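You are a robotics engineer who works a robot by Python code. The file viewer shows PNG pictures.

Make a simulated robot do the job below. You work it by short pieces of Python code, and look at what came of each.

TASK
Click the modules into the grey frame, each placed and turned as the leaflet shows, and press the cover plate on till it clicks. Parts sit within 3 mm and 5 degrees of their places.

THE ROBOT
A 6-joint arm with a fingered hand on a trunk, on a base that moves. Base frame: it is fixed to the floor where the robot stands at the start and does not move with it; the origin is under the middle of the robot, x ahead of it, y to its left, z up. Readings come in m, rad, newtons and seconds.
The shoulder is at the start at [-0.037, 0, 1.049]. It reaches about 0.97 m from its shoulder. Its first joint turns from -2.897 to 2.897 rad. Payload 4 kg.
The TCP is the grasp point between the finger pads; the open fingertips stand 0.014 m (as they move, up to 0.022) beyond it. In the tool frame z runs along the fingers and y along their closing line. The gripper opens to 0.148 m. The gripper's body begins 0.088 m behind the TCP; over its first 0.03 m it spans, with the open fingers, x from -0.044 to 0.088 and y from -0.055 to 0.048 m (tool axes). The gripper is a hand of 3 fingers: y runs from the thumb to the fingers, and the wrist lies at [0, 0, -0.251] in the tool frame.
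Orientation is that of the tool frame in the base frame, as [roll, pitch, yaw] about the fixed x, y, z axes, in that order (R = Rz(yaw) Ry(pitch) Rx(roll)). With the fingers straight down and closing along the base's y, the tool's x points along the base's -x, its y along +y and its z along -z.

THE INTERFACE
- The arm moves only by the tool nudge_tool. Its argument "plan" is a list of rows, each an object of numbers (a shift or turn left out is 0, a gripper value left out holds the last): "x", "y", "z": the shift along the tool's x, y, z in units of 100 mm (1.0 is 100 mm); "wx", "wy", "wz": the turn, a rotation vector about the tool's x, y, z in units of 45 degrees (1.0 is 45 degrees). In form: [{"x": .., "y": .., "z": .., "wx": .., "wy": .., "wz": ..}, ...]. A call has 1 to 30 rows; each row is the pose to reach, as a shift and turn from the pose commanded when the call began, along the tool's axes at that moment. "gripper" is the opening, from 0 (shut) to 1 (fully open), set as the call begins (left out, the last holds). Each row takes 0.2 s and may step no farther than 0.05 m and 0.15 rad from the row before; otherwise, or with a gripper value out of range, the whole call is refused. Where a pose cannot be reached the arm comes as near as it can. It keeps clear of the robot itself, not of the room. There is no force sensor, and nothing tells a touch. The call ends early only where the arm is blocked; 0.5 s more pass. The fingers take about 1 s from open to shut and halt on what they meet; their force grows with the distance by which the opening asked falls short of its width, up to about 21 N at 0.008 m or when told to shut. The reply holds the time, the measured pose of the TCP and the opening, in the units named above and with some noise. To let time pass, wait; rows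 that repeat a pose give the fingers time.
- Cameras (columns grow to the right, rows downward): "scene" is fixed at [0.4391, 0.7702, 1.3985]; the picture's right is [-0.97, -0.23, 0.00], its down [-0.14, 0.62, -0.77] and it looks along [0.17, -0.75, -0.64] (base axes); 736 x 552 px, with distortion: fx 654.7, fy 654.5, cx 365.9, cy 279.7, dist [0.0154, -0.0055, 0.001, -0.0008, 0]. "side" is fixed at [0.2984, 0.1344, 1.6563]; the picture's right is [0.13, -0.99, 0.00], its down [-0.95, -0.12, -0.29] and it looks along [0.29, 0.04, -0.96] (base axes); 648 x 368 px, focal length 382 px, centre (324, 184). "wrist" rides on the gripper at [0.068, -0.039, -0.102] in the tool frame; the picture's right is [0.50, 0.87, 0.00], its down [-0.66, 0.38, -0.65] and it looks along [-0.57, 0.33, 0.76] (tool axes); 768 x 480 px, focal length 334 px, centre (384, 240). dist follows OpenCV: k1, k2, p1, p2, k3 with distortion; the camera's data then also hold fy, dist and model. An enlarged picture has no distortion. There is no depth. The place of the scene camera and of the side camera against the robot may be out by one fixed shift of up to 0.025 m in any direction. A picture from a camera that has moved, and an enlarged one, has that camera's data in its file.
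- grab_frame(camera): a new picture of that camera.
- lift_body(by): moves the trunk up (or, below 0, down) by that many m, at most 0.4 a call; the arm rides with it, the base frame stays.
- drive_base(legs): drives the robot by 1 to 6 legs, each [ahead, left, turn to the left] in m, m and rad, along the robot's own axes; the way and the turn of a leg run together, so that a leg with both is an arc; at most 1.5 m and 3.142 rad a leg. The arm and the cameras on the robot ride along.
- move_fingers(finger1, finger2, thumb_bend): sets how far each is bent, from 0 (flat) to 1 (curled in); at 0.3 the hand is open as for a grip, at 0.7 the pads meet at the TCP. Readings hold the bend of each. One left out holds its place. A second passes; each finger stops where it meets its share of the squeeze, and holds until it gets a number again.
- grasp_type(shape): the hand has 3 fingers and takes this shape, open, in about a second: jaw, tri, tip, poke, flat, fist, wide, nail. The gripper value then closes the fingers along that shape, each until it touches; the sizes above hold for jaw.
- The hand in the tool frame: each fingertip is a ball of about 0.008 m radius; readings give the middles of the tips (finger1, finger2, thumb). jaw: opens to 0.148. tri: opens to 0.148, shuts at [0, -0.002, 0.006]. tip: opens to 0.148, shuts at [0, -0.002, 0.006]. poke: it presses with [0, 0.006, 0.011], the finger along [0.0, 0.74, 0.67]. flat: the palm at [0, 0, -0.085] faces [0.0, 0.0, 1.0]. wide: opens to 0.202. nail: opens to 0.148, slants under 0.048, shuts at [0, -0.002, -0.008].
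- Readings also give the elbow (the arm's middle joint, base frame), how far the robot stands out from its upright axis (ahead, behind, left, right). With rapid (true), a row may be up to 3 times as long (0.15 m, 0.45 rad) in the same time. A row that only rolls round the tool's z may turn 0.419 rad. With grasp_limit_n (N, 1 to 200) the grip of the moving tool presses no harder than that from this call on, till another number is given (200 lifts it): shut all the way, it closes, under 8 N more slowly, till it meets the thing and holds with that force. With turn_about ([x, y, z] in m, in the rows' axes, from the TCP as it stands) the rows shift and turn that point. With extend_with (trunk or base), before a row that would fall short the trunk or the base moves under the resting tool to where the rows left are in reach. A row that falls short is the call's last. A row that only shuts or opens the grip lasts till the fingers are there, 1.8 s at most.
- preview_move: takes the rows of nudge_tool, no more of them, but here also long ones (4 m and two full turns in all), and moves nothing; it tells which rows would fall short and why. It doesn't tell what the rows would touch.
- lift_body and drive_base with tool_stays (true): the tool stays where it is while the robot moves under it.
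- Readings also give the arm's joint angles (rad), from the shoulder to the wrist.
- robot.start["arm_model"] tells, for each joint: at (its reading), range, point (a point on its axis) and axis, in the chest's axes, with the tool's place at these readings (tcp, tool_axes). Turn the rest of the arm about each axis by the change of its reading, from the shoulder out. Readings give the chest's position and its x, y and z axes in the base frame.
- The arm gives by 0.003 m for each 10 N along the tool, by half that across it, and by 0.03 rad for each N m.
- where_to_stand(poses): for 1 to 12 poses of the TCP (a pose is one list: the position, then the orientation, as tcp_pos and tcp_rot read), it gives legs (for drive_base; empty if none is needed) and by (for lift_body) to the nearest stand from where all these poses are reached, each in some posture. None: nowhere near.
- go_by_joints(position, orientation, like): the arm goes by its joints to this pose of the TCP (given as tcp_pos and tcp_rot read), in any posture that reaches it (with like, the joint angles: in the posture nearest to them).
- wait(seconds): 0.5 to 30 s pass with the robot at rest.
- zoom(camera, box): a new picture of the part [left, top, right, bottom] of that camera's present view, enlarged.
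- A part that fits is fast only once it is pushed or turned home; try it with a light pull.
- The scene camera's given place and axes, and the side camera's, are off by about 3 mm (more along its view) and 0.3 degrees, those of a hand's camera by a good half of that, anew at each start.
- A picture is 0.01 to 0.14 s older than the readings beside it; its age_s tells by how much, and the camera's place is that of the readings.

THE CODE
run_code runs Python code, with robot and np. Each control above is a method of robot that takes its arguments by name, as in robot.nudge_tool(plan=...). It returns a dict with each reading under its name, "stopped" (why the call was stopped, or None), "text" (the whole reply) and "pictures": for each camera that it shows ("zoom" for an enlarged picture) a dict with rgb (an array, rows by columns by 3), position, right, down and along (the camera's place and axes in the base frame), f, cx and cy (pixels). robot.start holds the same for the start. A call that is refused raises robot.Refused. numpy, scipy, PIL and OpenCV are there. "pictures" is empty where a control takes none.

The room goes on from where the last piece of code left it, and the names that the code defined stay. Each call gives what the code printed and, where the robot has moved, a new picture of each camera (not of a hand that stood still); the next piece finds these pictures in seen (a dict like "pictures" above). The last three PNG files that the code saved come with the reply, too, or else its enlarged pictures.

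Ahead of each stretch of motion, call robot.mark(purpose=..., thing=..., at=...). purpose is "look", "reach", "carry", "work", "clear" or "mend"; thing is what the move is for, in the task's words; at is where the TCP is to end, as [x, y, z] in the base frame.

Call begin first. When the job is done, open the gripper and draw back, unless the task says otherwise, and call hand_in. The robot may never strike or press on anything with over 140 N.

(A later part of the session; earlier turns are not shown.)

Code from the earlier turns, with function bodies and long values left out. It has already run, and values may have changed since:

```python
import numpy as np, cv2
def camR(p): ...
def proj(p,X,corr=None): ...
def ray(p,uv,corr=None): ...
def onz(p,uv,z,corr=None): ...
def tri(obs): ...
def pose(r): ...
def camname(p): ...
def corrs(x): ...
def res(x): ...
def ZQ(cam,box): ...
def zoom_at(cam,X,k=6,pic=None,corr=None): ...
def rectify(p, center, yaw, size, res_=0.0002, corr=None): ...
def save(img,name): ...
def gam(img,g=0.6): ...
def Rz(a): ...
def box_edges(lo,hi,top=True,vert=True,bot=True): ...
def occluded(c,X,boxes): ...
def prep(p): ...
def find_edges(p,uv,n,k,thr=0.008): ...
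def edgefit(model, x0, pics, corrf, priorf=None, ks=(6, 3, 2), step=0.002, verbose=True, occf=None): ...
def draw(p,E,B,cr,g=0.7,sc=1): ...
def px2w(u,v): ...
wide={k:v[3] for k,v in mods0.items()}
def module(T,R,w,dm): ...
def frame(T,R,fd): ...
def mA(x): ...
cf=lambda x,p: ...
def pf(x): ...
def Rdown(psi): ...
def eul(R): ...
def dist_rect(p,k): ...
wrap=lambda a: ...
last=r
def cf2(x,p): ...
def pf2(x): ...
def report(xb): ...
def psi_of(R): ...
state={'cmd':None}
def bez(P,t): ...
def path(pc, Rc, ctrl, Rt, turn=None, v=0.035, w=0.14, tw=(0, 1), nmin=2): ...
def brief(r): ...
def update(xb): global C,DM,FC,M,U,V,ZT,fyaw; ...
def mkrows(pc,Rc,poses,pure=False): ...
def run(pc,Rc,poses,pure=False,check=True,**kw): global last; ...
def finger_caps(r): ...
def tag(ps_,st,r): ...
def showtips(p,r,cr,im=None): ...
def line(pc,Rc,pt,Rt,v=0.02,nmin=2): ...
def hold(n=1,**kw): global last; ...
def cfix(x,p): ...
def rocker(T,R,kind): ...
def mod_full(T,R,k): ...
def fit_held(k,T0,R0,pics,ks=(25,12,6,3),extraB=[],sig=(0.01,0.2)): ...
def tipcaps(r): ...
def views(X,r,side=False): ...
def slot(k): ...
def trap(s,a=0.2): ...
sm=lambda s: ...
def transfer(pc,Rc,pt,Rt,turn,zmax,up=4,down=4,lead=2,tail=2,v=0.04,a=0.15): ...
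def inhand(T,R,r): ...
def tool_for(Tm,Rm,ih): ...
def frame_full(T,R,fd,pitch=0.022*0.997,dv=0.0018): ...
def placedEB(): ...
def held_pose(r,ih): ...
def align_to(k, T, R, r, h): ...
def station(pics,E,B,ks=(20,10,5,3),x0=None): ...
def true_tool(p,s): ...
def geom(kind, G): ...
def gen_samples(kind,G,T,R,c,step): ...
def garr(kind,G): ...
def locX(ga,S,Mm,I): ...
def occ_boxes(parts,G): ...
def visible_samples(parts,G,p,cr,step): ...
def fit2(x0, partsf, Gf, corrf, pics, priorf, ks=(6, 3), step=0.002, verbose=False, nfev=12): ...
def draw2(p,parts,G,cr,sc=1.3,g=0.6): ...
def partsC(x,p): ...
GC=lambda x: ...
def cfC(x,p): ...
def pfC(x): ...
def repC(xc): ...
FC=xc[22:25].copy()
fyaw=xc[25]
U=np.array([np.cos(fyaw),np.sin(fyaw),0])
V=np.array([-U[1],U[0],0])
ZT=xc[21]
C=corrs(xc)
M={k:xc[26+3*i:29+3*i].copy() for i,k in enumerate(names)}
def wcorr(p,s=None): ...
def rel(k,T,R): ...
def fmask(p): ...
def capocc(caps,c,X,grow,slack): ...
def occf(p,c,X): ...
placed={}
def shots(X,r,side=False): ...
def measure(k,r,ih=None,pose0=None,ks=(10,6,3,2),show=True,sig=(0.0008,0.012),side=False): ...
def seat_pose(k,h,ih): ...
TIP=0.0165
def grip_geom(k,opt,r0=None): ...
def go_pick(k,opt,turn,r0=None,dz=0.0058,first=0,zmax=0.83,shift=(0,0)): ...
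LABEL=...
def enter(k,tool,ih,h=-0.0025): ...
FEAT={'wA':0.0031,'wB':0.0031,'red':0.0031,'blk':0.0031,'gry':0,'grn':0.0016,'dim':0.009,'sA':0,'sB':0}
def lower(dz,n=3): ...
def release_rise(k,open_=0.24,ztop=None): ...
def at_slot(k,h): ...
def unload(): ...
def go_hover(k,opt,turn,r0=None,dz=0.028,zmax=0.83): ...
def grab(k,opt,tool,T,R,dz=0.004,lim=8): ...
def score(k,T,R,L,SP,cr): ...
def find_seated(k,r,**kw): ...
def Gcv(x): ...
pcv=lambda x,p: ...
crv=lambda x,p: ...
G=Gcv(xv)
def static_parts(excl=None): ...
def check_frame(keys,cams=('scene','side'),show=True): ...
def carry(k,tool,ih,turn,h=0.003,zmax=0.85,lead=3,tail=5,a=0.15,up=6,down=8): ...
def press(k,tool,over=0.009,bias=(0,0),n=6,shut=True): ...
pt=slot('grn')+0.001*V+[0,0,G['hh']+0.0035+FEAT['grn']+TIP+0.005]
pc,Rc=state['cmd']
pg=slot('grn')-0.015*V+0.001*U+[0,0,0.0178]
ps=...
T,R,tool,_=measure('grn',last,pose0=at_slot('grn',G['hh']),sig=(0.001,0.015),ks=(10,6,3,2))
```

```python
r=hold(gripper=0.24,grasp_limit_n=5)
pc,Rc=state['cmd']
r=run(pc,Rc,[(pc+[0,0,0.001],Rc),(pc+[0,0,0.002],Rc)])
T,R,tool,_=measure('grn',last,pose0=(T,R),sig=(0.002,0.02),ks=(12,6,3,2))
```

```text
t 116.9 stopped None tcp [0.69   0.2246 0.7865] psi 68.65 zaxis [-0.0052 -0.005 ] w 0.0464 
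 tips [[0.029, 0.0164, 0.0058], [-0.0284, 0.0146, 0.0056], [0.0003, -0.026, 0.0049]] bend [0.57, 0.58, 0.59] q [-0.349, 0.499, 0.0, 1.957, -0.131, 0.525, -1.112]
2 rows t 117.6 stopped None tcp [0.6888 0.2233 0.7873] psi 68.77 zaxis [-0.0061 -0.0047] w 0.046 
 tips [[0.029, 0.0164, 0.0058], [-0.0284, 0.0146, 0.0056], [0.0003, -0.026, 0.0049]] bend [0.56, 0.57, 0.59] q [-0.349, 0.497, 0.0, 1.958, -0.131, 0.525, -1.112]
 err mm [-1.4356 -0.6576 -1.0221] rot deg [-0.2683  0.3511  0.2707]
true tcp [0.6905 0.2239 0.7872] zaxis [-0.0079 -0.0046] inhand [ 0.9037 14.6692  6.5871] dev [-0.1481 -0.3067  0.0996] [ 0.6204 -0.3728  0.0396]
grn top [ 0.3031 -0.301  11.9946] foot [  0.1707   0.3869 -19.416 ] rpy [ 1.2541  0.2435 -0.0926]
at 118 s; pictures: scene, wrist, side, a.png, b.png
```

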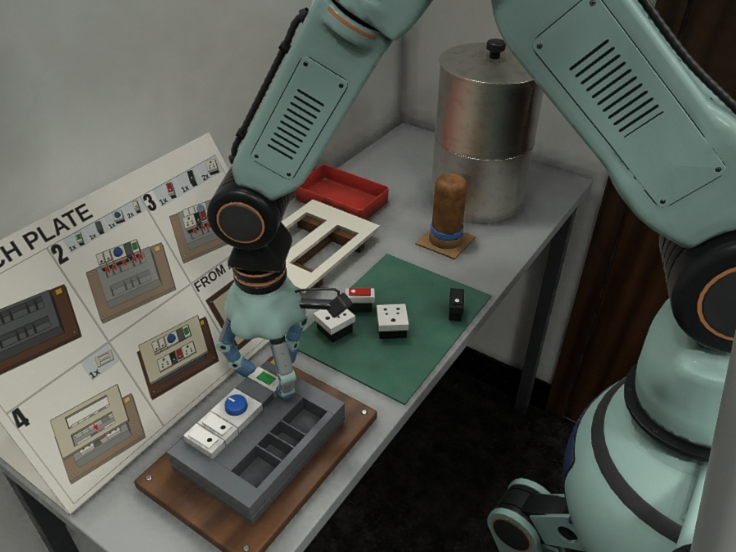

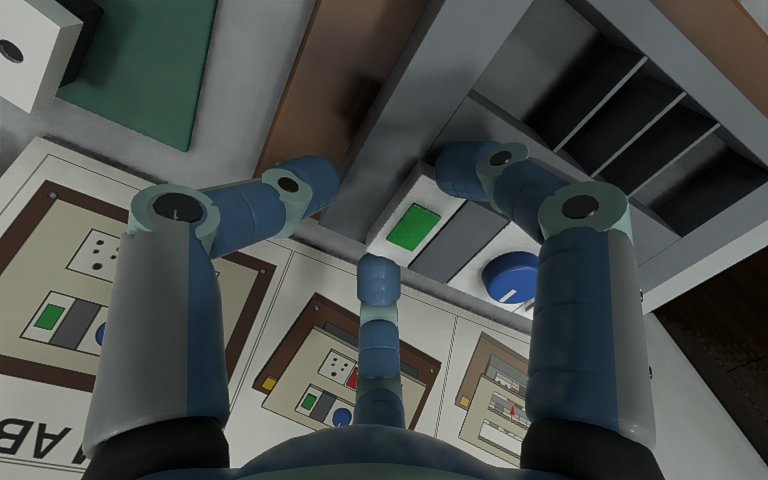

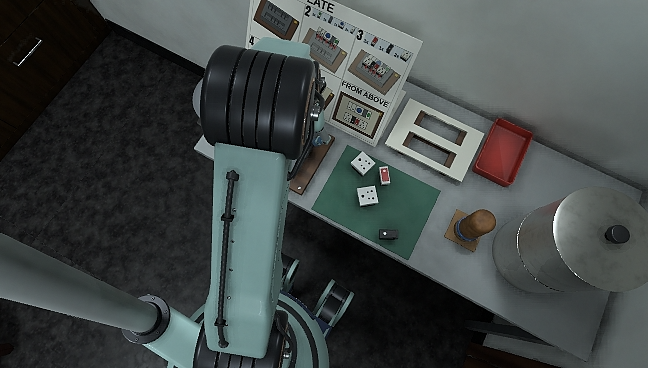

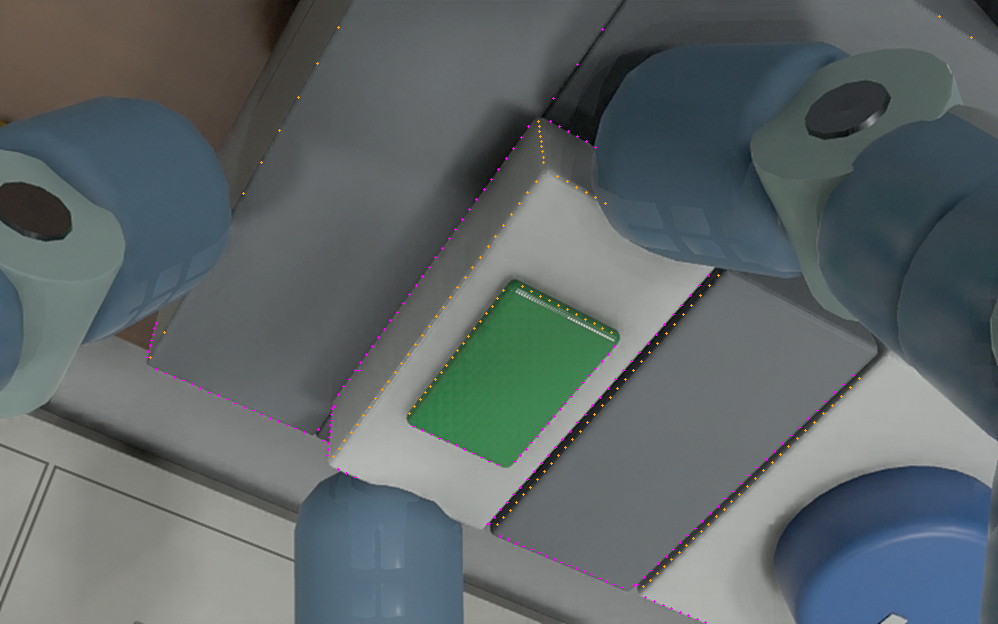

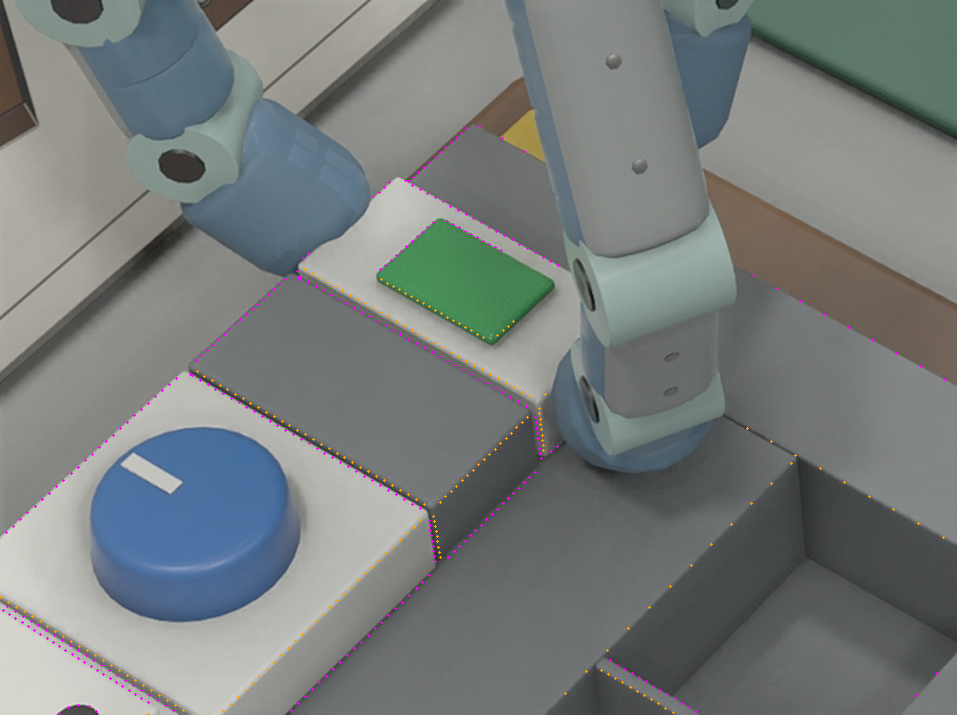

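```python
pc,Rc=state['cmd']
r=run(pc,Rc,[(pc+0.0008*V+[0,0,0.0003],Rc)])
T,R,tool,_=measure('grn',last,pose0=(T,R),sig=(0.002,0.02),ks=(12,6,3,2))
```

```text
1 rows t 120.9 stopped None tcp [0.689  0.2253 0.7876] psi 68.77 zaxis [-0.0061 -0.0047] w 0.0456 
 tips [[0.0286, 0.0147, 0.0061], [-0.0279, 0.0146, 0.0061], [0.0003, -0.026, 0.0049]] bend [0.57, 0.58, 0.59] q [-0.351, 0.497, 0.0, 1.957, -0.133, 0.527, -1.108]
 err mm [-1.5273  0.5975 -1.0221] rot deg [-0.2683  0.3511  0.2707]
true tcp [0.6906 0.2245 0.7873] zaxis [-0.0096 -0.0045] inhand [ 0.7335 14.0566  6.6312] dev [ 0.05   -0.0349  0.0177] [ 0.1139  0.0094 -0.0529]
grn top [ 0.3623 -0.3152 12.0123] foot [  0.203    0.429  -19.3969] rpy [ 1.3567  0.294  -0.145 ]
at 122 s; pictures: scene, wrist, side, a.png, b.png
```

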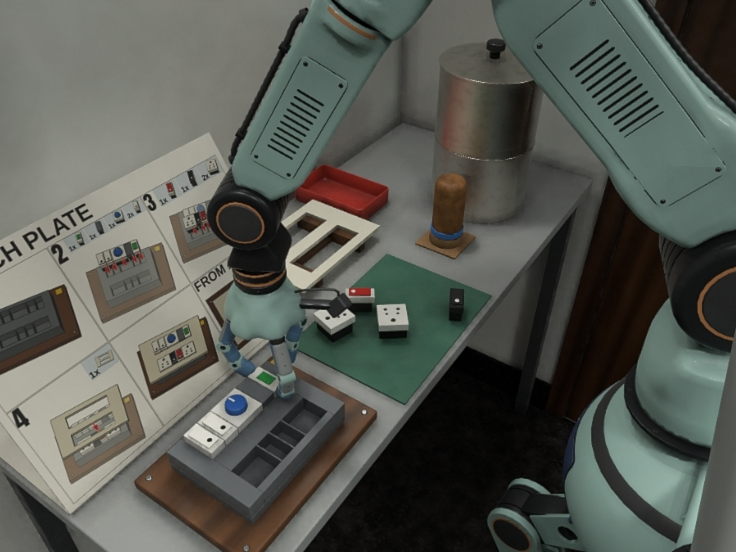

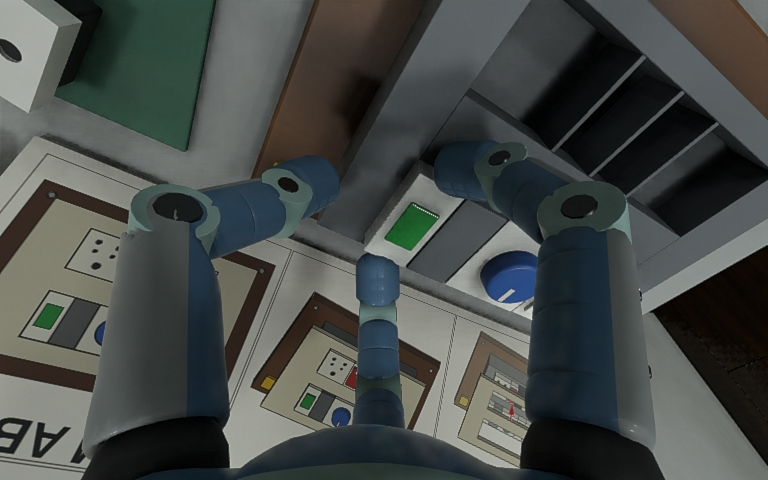

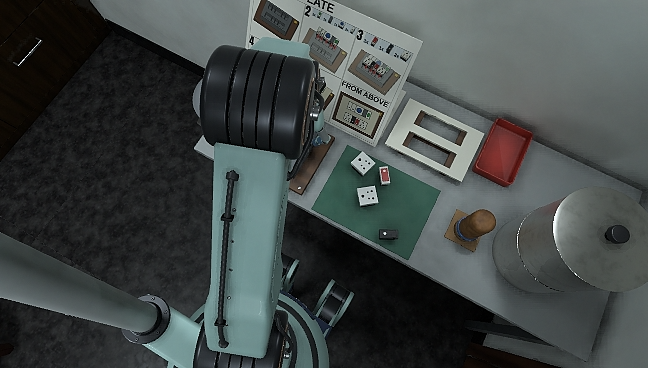

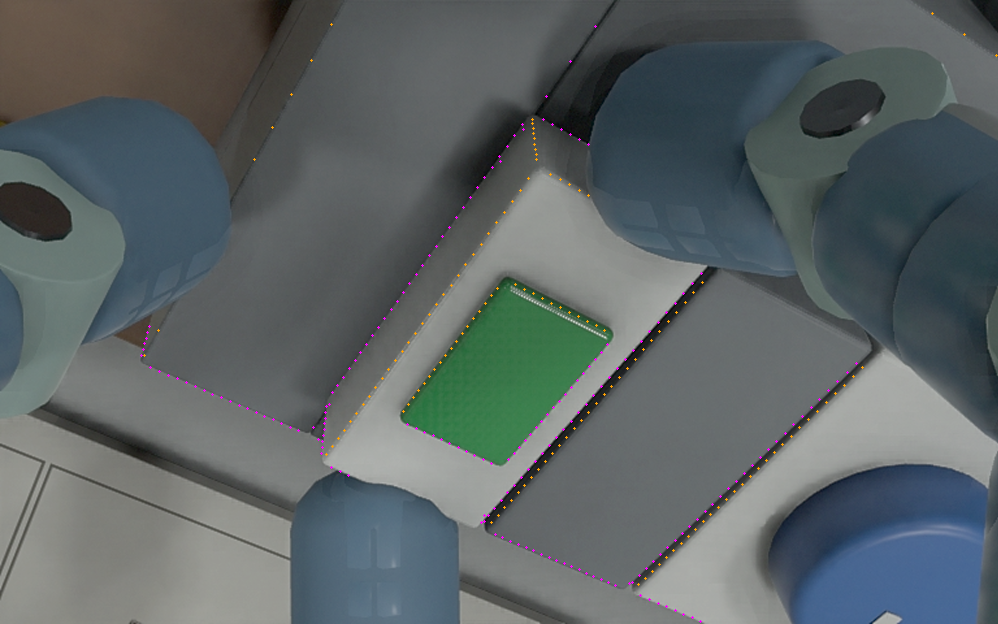

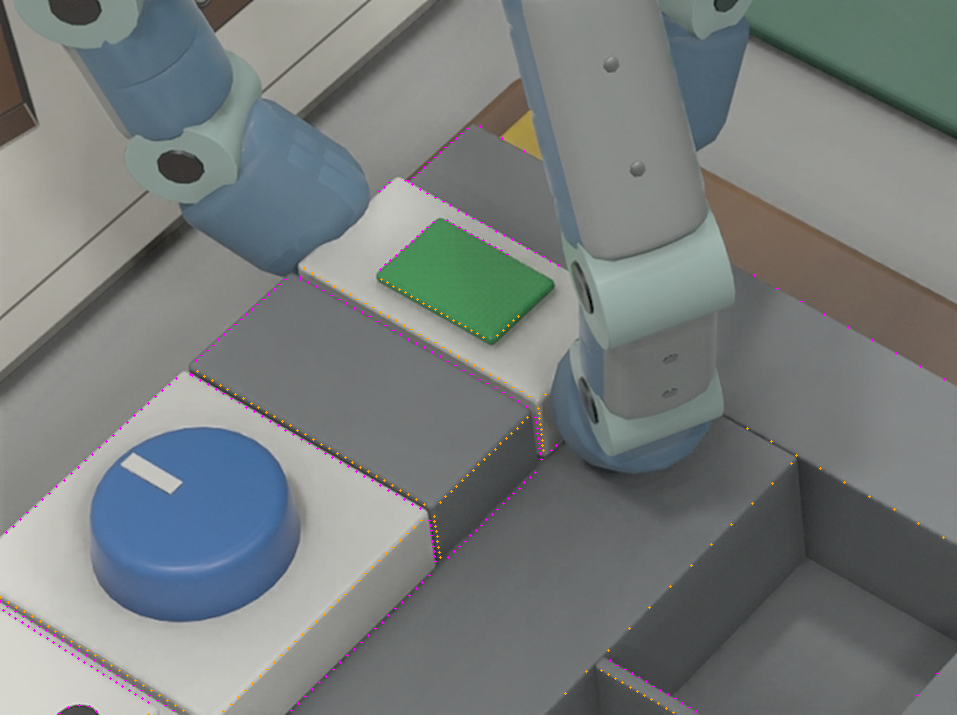

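```python
pc,Rc=state['cmd']
r=run(pc,Rc,[(pc+[0,0,0.0014],Rc)],grasp_limit_n=7)
T,R,tool,_=measure('grn',last,pose0=(T,R),sig=(0.002,0.02),ks=(12,6,3,2))
print(state['cmd'][0]-tool[0])
```

```text
1 rows t 124.2 stopped None tcp [0.6887 0.2242 0.788 ] psi 68.65 zaxis [-0.0061 -0.0047] w 0.046 
 tips [[0.0286, 0.0147, 0.0061], [-0.0279, 0.0146, 0.0061], [0.0008, -0.0253, 0.004]] bend [0.57, 0.58, 0.59] q [-0.353, 0.496, 0.0, 1.957, -0.134, 0.529, -1.107]
 err mm [-1.8273 -0.5025 -2.0221] rot deg [-0.2679  0.3513  0.1561]
true tcp [0.6908 0.2252 0.7878] zaxis [-0.0078 -0.0061] inhand [ 0.6831 13.3508  7.1049] dev [-0.0645 -0.0587  0.0137] [ 0.0097 -0.0963  0.0027]
grn top [ 0.3237 -0.3934 12.026 ] foot [  0.2115   0.375  -19.3828] rpy [ 1.401  0.208 -0.142]
[-0.0002 -0.0005  0.0023]
at 125 s; pictures: scene, wrist, side, a.png, b.png
```

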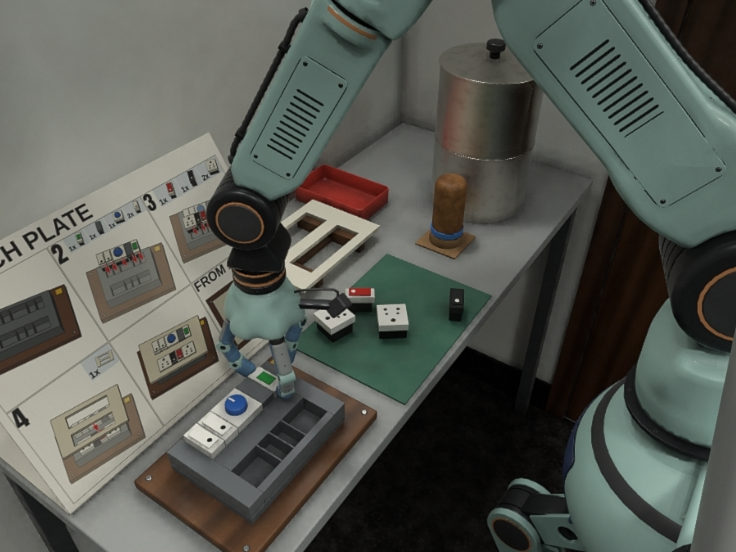

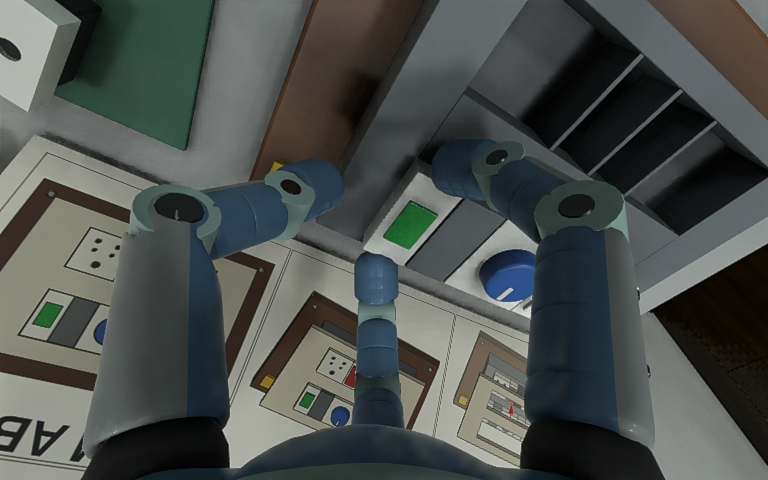

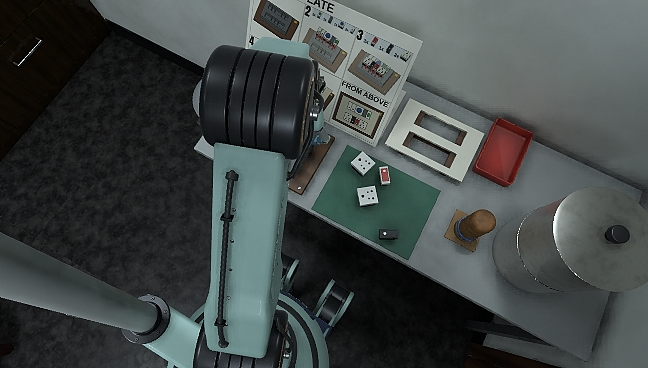

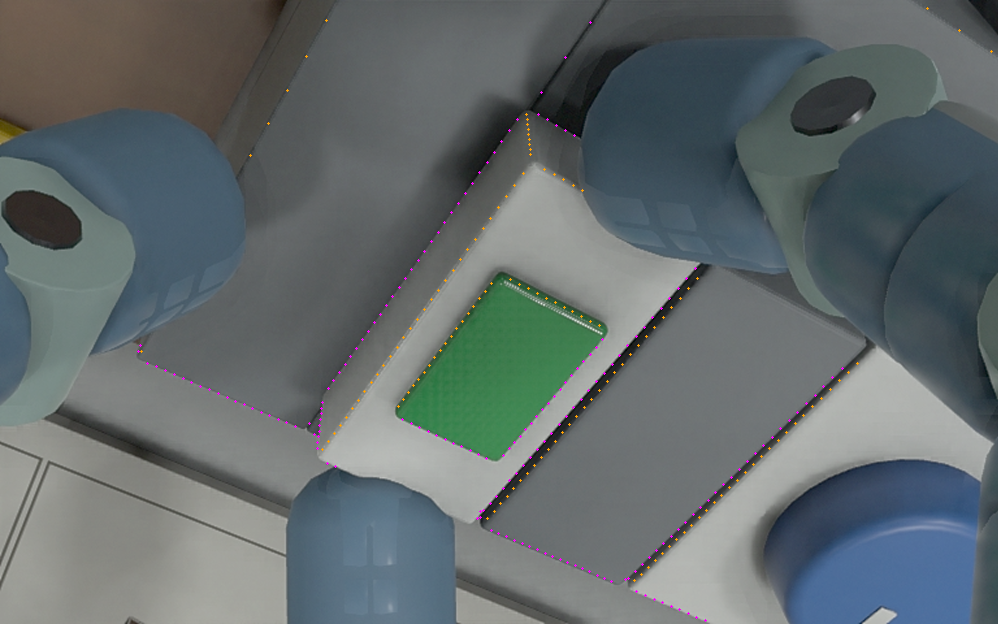

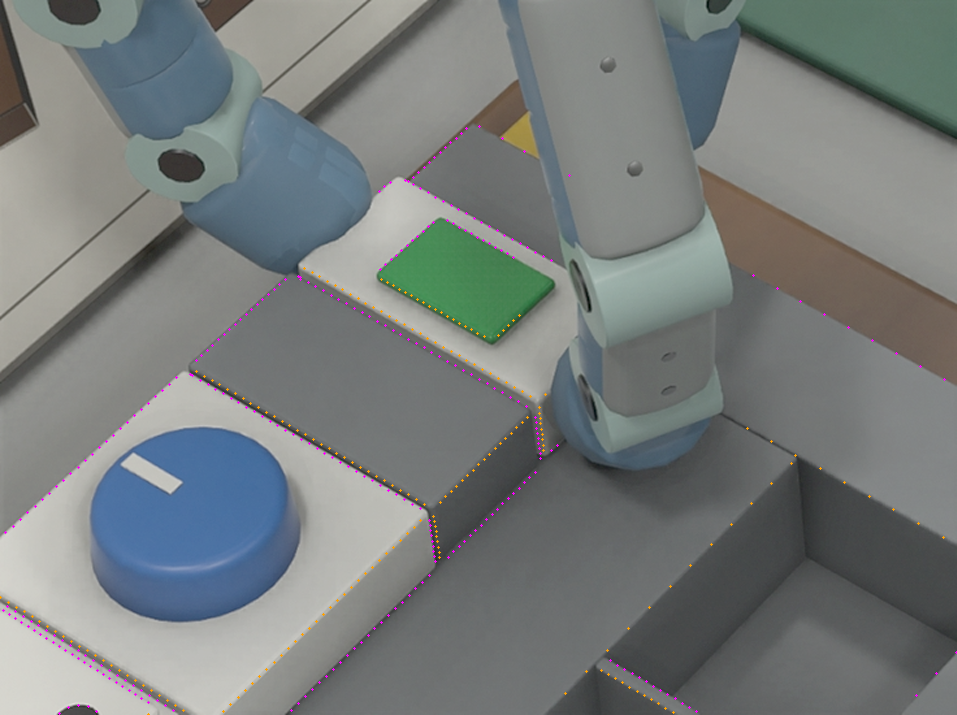

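```python
placed['grn']=at_slot('grn',G['hh'])
for k in ('sA','sB','red','blk'):
    print(k,[ (o,round(np.degrees(wrap(grip_geom(k,o)[0]))),grip_geom(k,o)[3]) for o in ((0,1,2,3) if wide[k] else (0,2))])
def go_hover(k,opt,turn,r0=None,dz=0.028,zmax=0.83,pre=None,lead=1,up=3):
    psi,tcp,op,cl=grip_geom(k,opt,r0); print(cl,op)
    pc,Rc=state['cmd']; pt=np.r_[tcp,ZT+dz]
    robot.mark(purpose='reach',thing=LABEL[k],at=[float(v) for v in np.r_[tcp,ZT+0.004]])
    p1=pc if pre is None else pc+pre
    ps=([] if pre is None else [(p1,Rc)])+transfer(p1,Rc,pt,Rdown(psi),turn,zmax,up=up,down=5,lead=lead,tail=1)
    return run(pc,Rc,ps,gripper=float(op),grasp_limit_n=200)
r=go_hover('sA',0,0.66,pre=np.array([0,0,-0.002]),lead=3,up=4,r0=0.0375)
T,R,tool,ih=measure('sA',last,pose0=(np.r_[M['sA'][:2],ZT],Rz(M['sA'][2])))
xf=check_frame(['wB','wA','dim','gry','grn'])
```

```text
sA [(0, 107, {}), (1, -163, {'sB': -4.2}), (2, -73, {}), (3, 17, {'red': -1.7})]
sB [(0, 52, {'red': -2.3}), (1, 142, {}), (2, -128, {}), (3, -38, {'red': -6.7})]
red [(0, -167, {'sA': 9.1, 'sB': 9.0}), (2, 13, {'sB': 6.3})]
blk [(0, -84, {}), (2, 96, {})]
{} 0.39864864864864863
13 rows t 128.1 stopped None tcp [0.5665 0.0472 0.7825] psi 106.82 zaxis [-0.0037 -0.0049] w 0.0592 
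 tips [[0.0339, 0.0195, 0.006], [-0.033, 0.0197, 0.0059], [-0.0001, -0.0371, 0.006]] bend [0.54, 0.54, 0.54] q [0.131, 0.389, 0.0, 2.213, 0.047, 0.361, -2.409]
 err mm [-2.3548 -1.7517  0.0347] rot deg [-0.2796  0.2151  0.1902]
true tcp [0.5681 0.0488 0.783 ] zaxis [-0.0042 -0.0079] inhand [-0.9545  6.1776 28.3223] dev [0.0217 0.1131 0.1336] [-0.2243 -0.1208 -0.0355]
sA top [  18.068  -228.375   -13.9232] foot [  18.1745 -228.4654  -45.3413] rpy [ -0.0516   0.2495 127.98  ]
wB [-0.16  0.01  0.12] [-0.87  0.47  0.14]
wA [-0.19 -0.06  0.05] [-0.3   0.39 -0.54]
dim [ 0.58 -0.68 -0.91] [ 0.31 -0.75  0.35]
gry [-1.8   0.64  2.88] [-1.03  0.85 -0.74]
grn [-1.37  1.44  2.97] [ 0.25  1.05 -0.79]
at 128 s; pictures: scene, wrist, side, a.png, b.png, c.png
```

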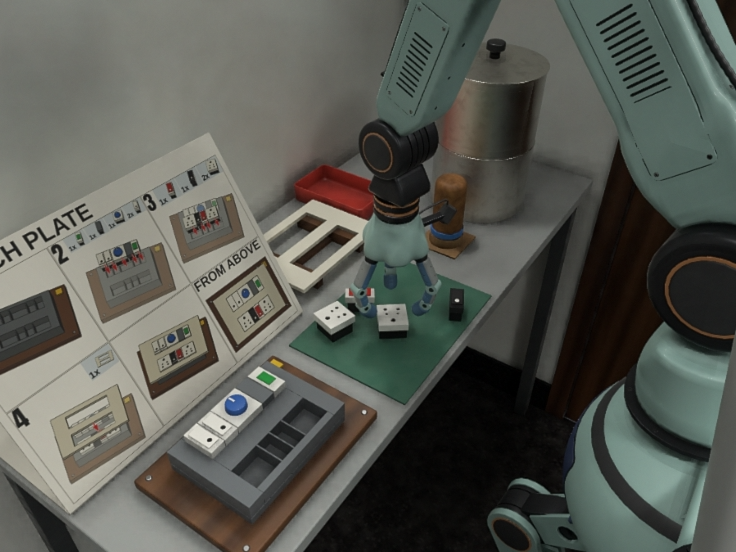

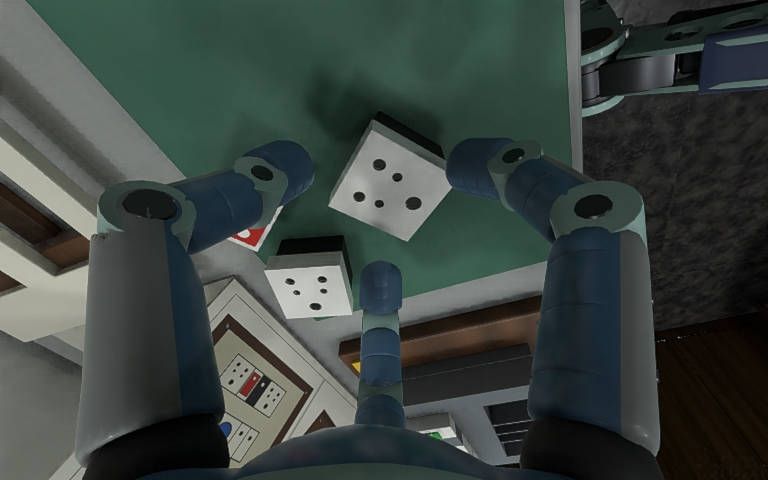

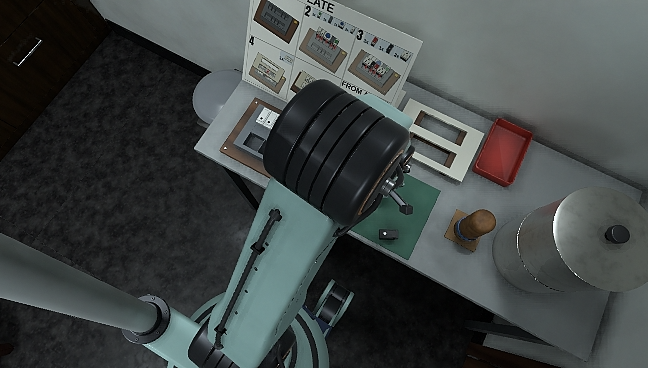

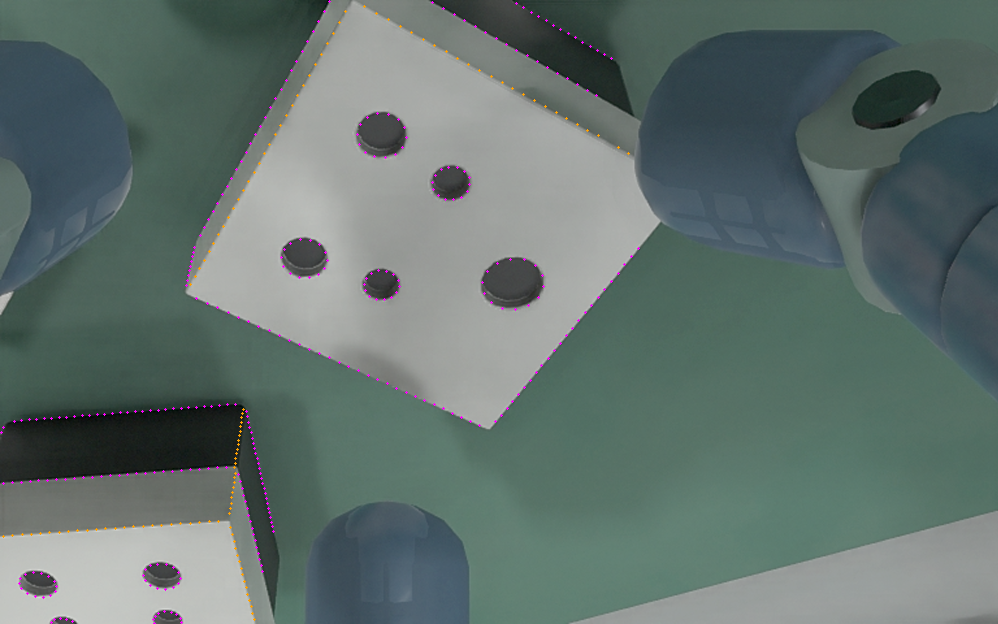

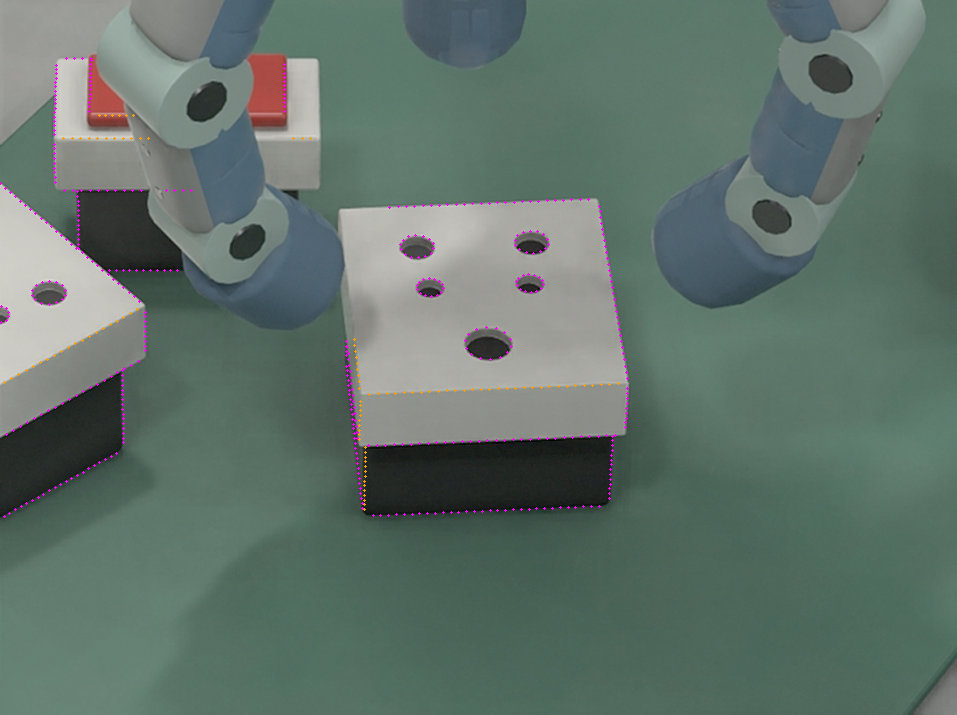

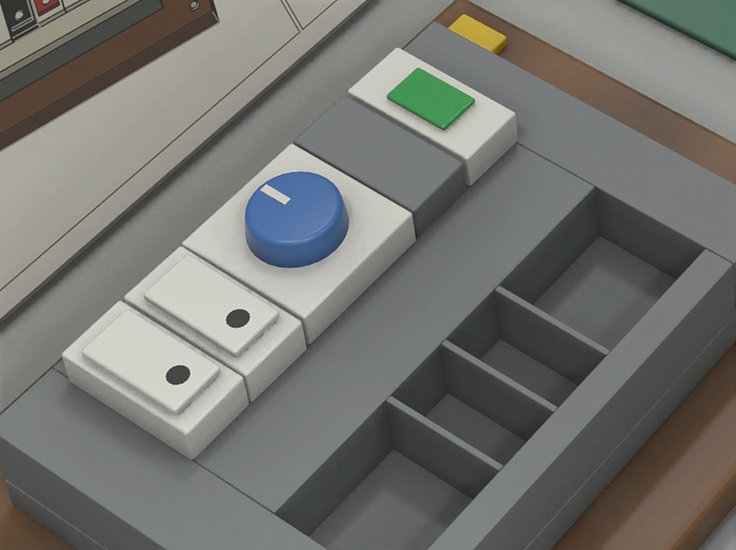

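```python
a=zoom_at('scene',slot('grn')+0.012*V+[0,0,0.008],9)
save(cv2.resize(gam(a['rgb'],0.55),None,fx=1.4,fy=1.4,interpolation=cv2.INTER_CUBIC),'a')
save(draw2(a,static_parts(),G,C['scene'],sc=1.4),'c')
```

```text
at 128 s; pictures: a.png, c.png
```

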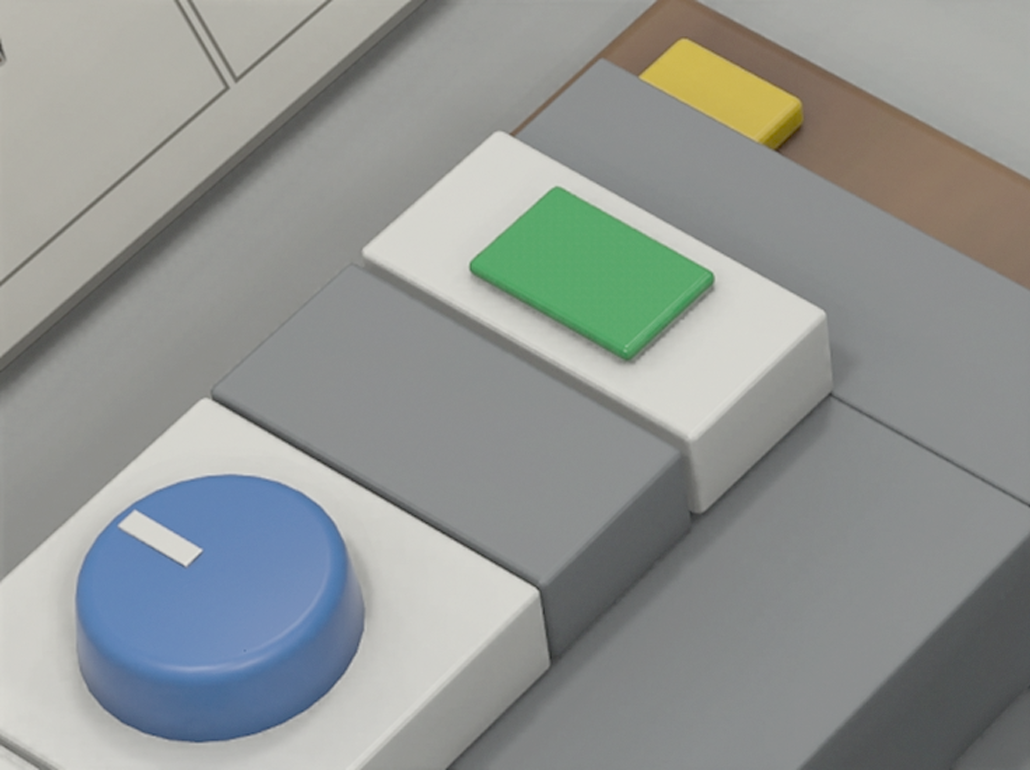

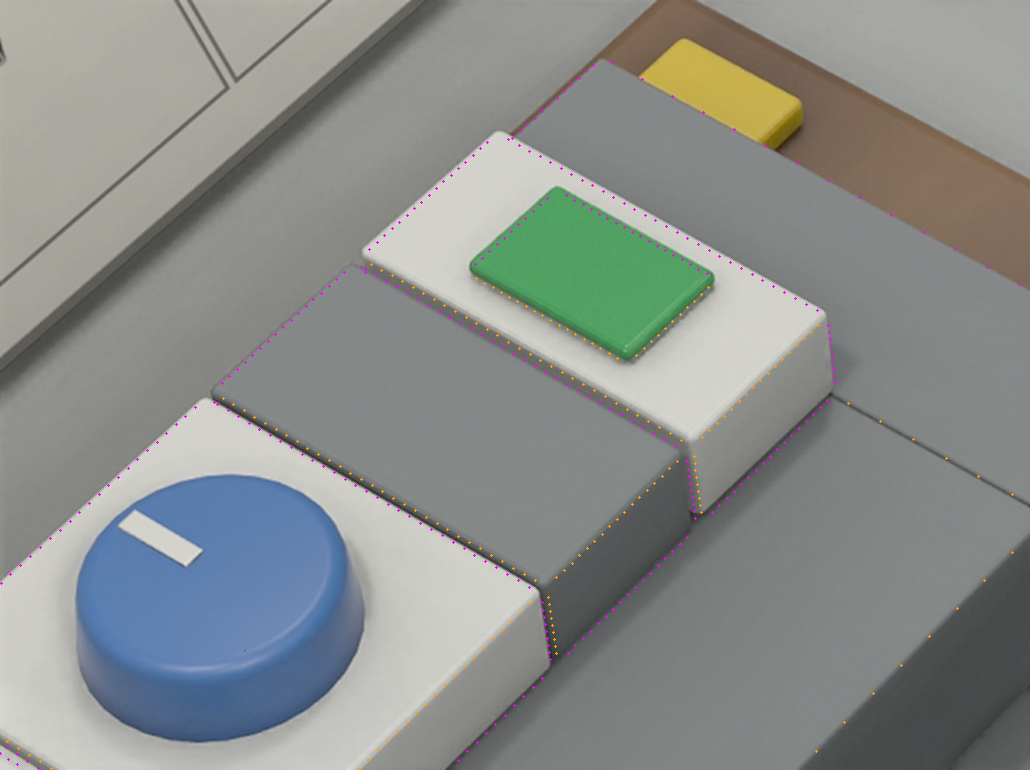

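```python
T,R,tool,ih=grab('sA',0,tool,T,R,dz=0.0035)
```

```text
4 rows t 129.1 stopped None tcp [0.5687 0.0481 0.7595] psi 106.77 zaxis [0.0025 0.0056] w 0.0592 
 tips [[0.0339, 0.0195, 0.006], [-0.033, 0.0197, 0.0059], [-0.0001, -0.0371, 0.006]] bend [0.54, 0.54, 0.54] q [0.134, 0.454, 0.0, 2.204, 0.098, 0.307, -2.463]
 err mm [-0.173  -0.9638  1.5347] rot deg [ 0.3178 -0.144   0.1685]
t 131.0 stopped None tcp [0.5686 0.0481 0.7595] psi 106.77 zaxis [0.0025 0.0056] w 0.0382 
 tips [[0.0273, 0.0152, 0.0055], [-0.0276, 0.0151, 0.0072], [-0.0003, -0.021, 0.0051]] bend [0.58, 0.57, 0.62] q [0.134, 0.454, 0.0, 2.204, 0.098, 0.305, -2.463]
true tcp [0.5696 0.049  0.7597] zaxis [ 0.0004 -0.0031] inhand [0.1257 7.1311 4.3013] dev [ 0.5928  0.01   -0.2589] [ 0.1438  0.022  -0.0191]
sA top [  18.001  -227.3612  -13.1821] foot [  18.0674 -227.3827  -44.6005] rpy [ -0.0715   0.1054 127.9608]
at 131 s; pictures: scene, wrist, side, a.png, b.png
```

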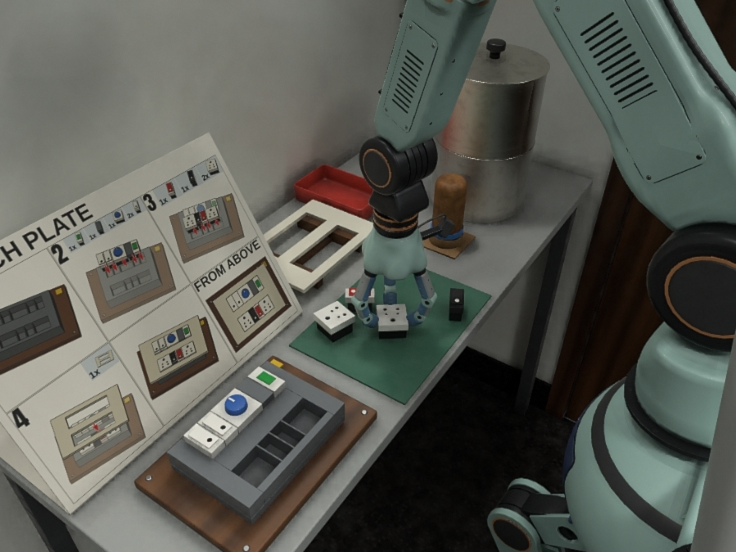

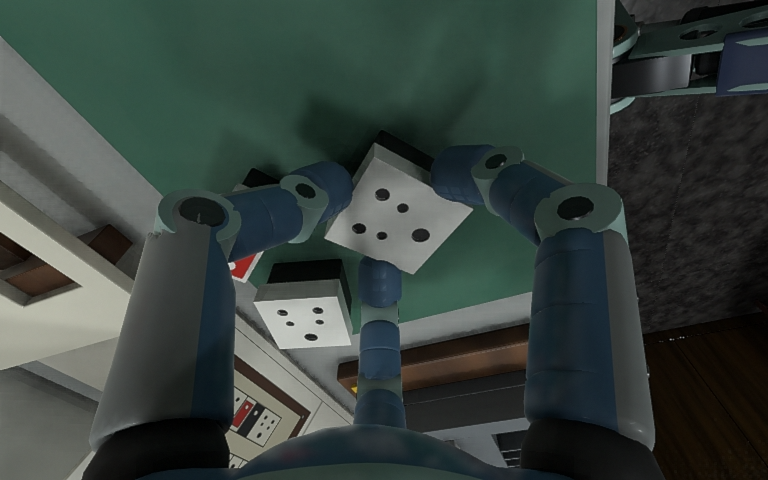

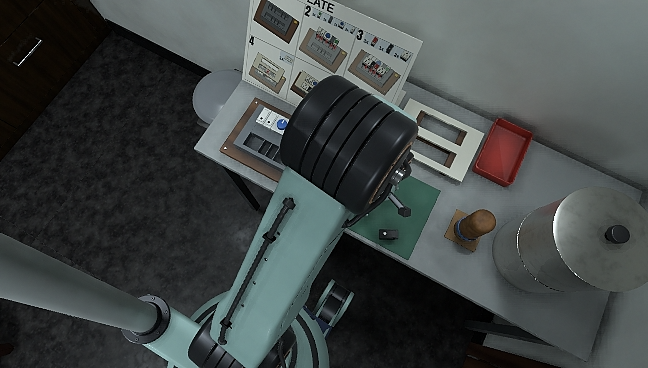

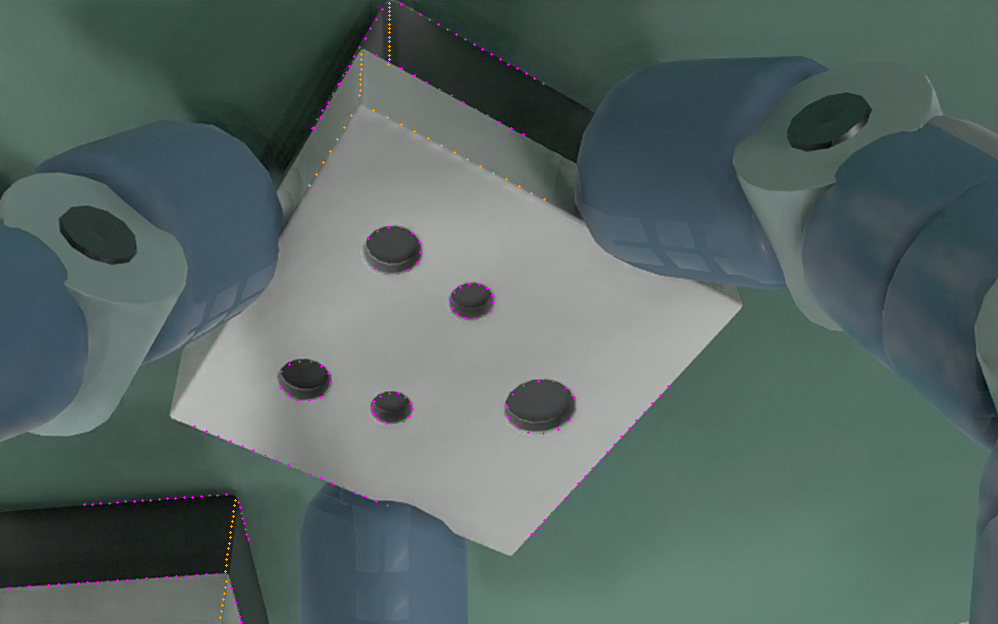

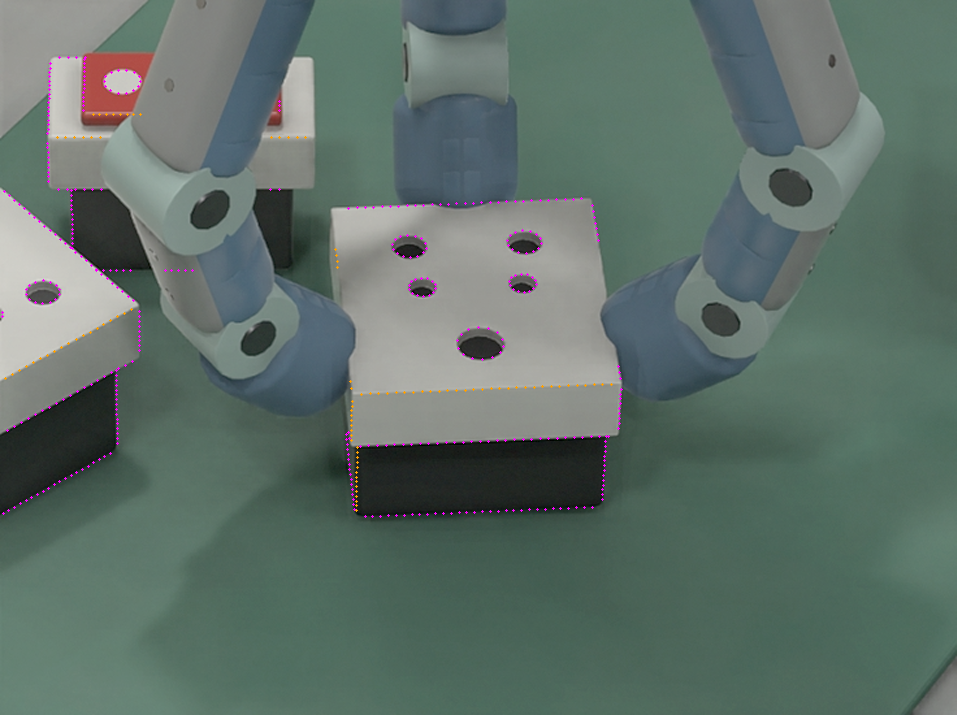

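```python
r=carry('sA',tool,ih,-2.23,tail=3,down=6)
T,R,tool,ih=measure('sA',last,ih,sig=(0.001,0.015),ks=(14,8,4,2))
```

```text
24 rows t 136.3 stopped None tcp [0.6256 0.2739 0.8064] psi -21.13 zaxis [-0.0007  0.011 ] w 0.039 
 tips [[0.027, 0.0163, 0.0051], [-0.0282, 0.0162, 0.005], [-0.0006, -0.0196, 0.0047]] bend [0.58, 0.57, 0.62] q [-0.469, 0.361, 0.0, 2.176, -0.166, 0.449, 0.609]
 err mm [-1.3194 -2.6296 -0.8503] rot deg [0.5095 0.0095 0.2579]
true tcp [0.627  0.2749 0.8073] zaxis [-0.0026  0.0124] inhand [0.0758 7.8972 4.147 ] dev [ 0.6811 -0.309   0.1985] [0.2228 0.3806 0.0521]
sA top [ 1.4231 -1.4308 34.6165] foot [ 1.0937 -1.1085  3.2015] rpy [0.5917 0.5969 0.375 ]
at 136 s; pictures: scene, wrist, side, a.png, b.png
```

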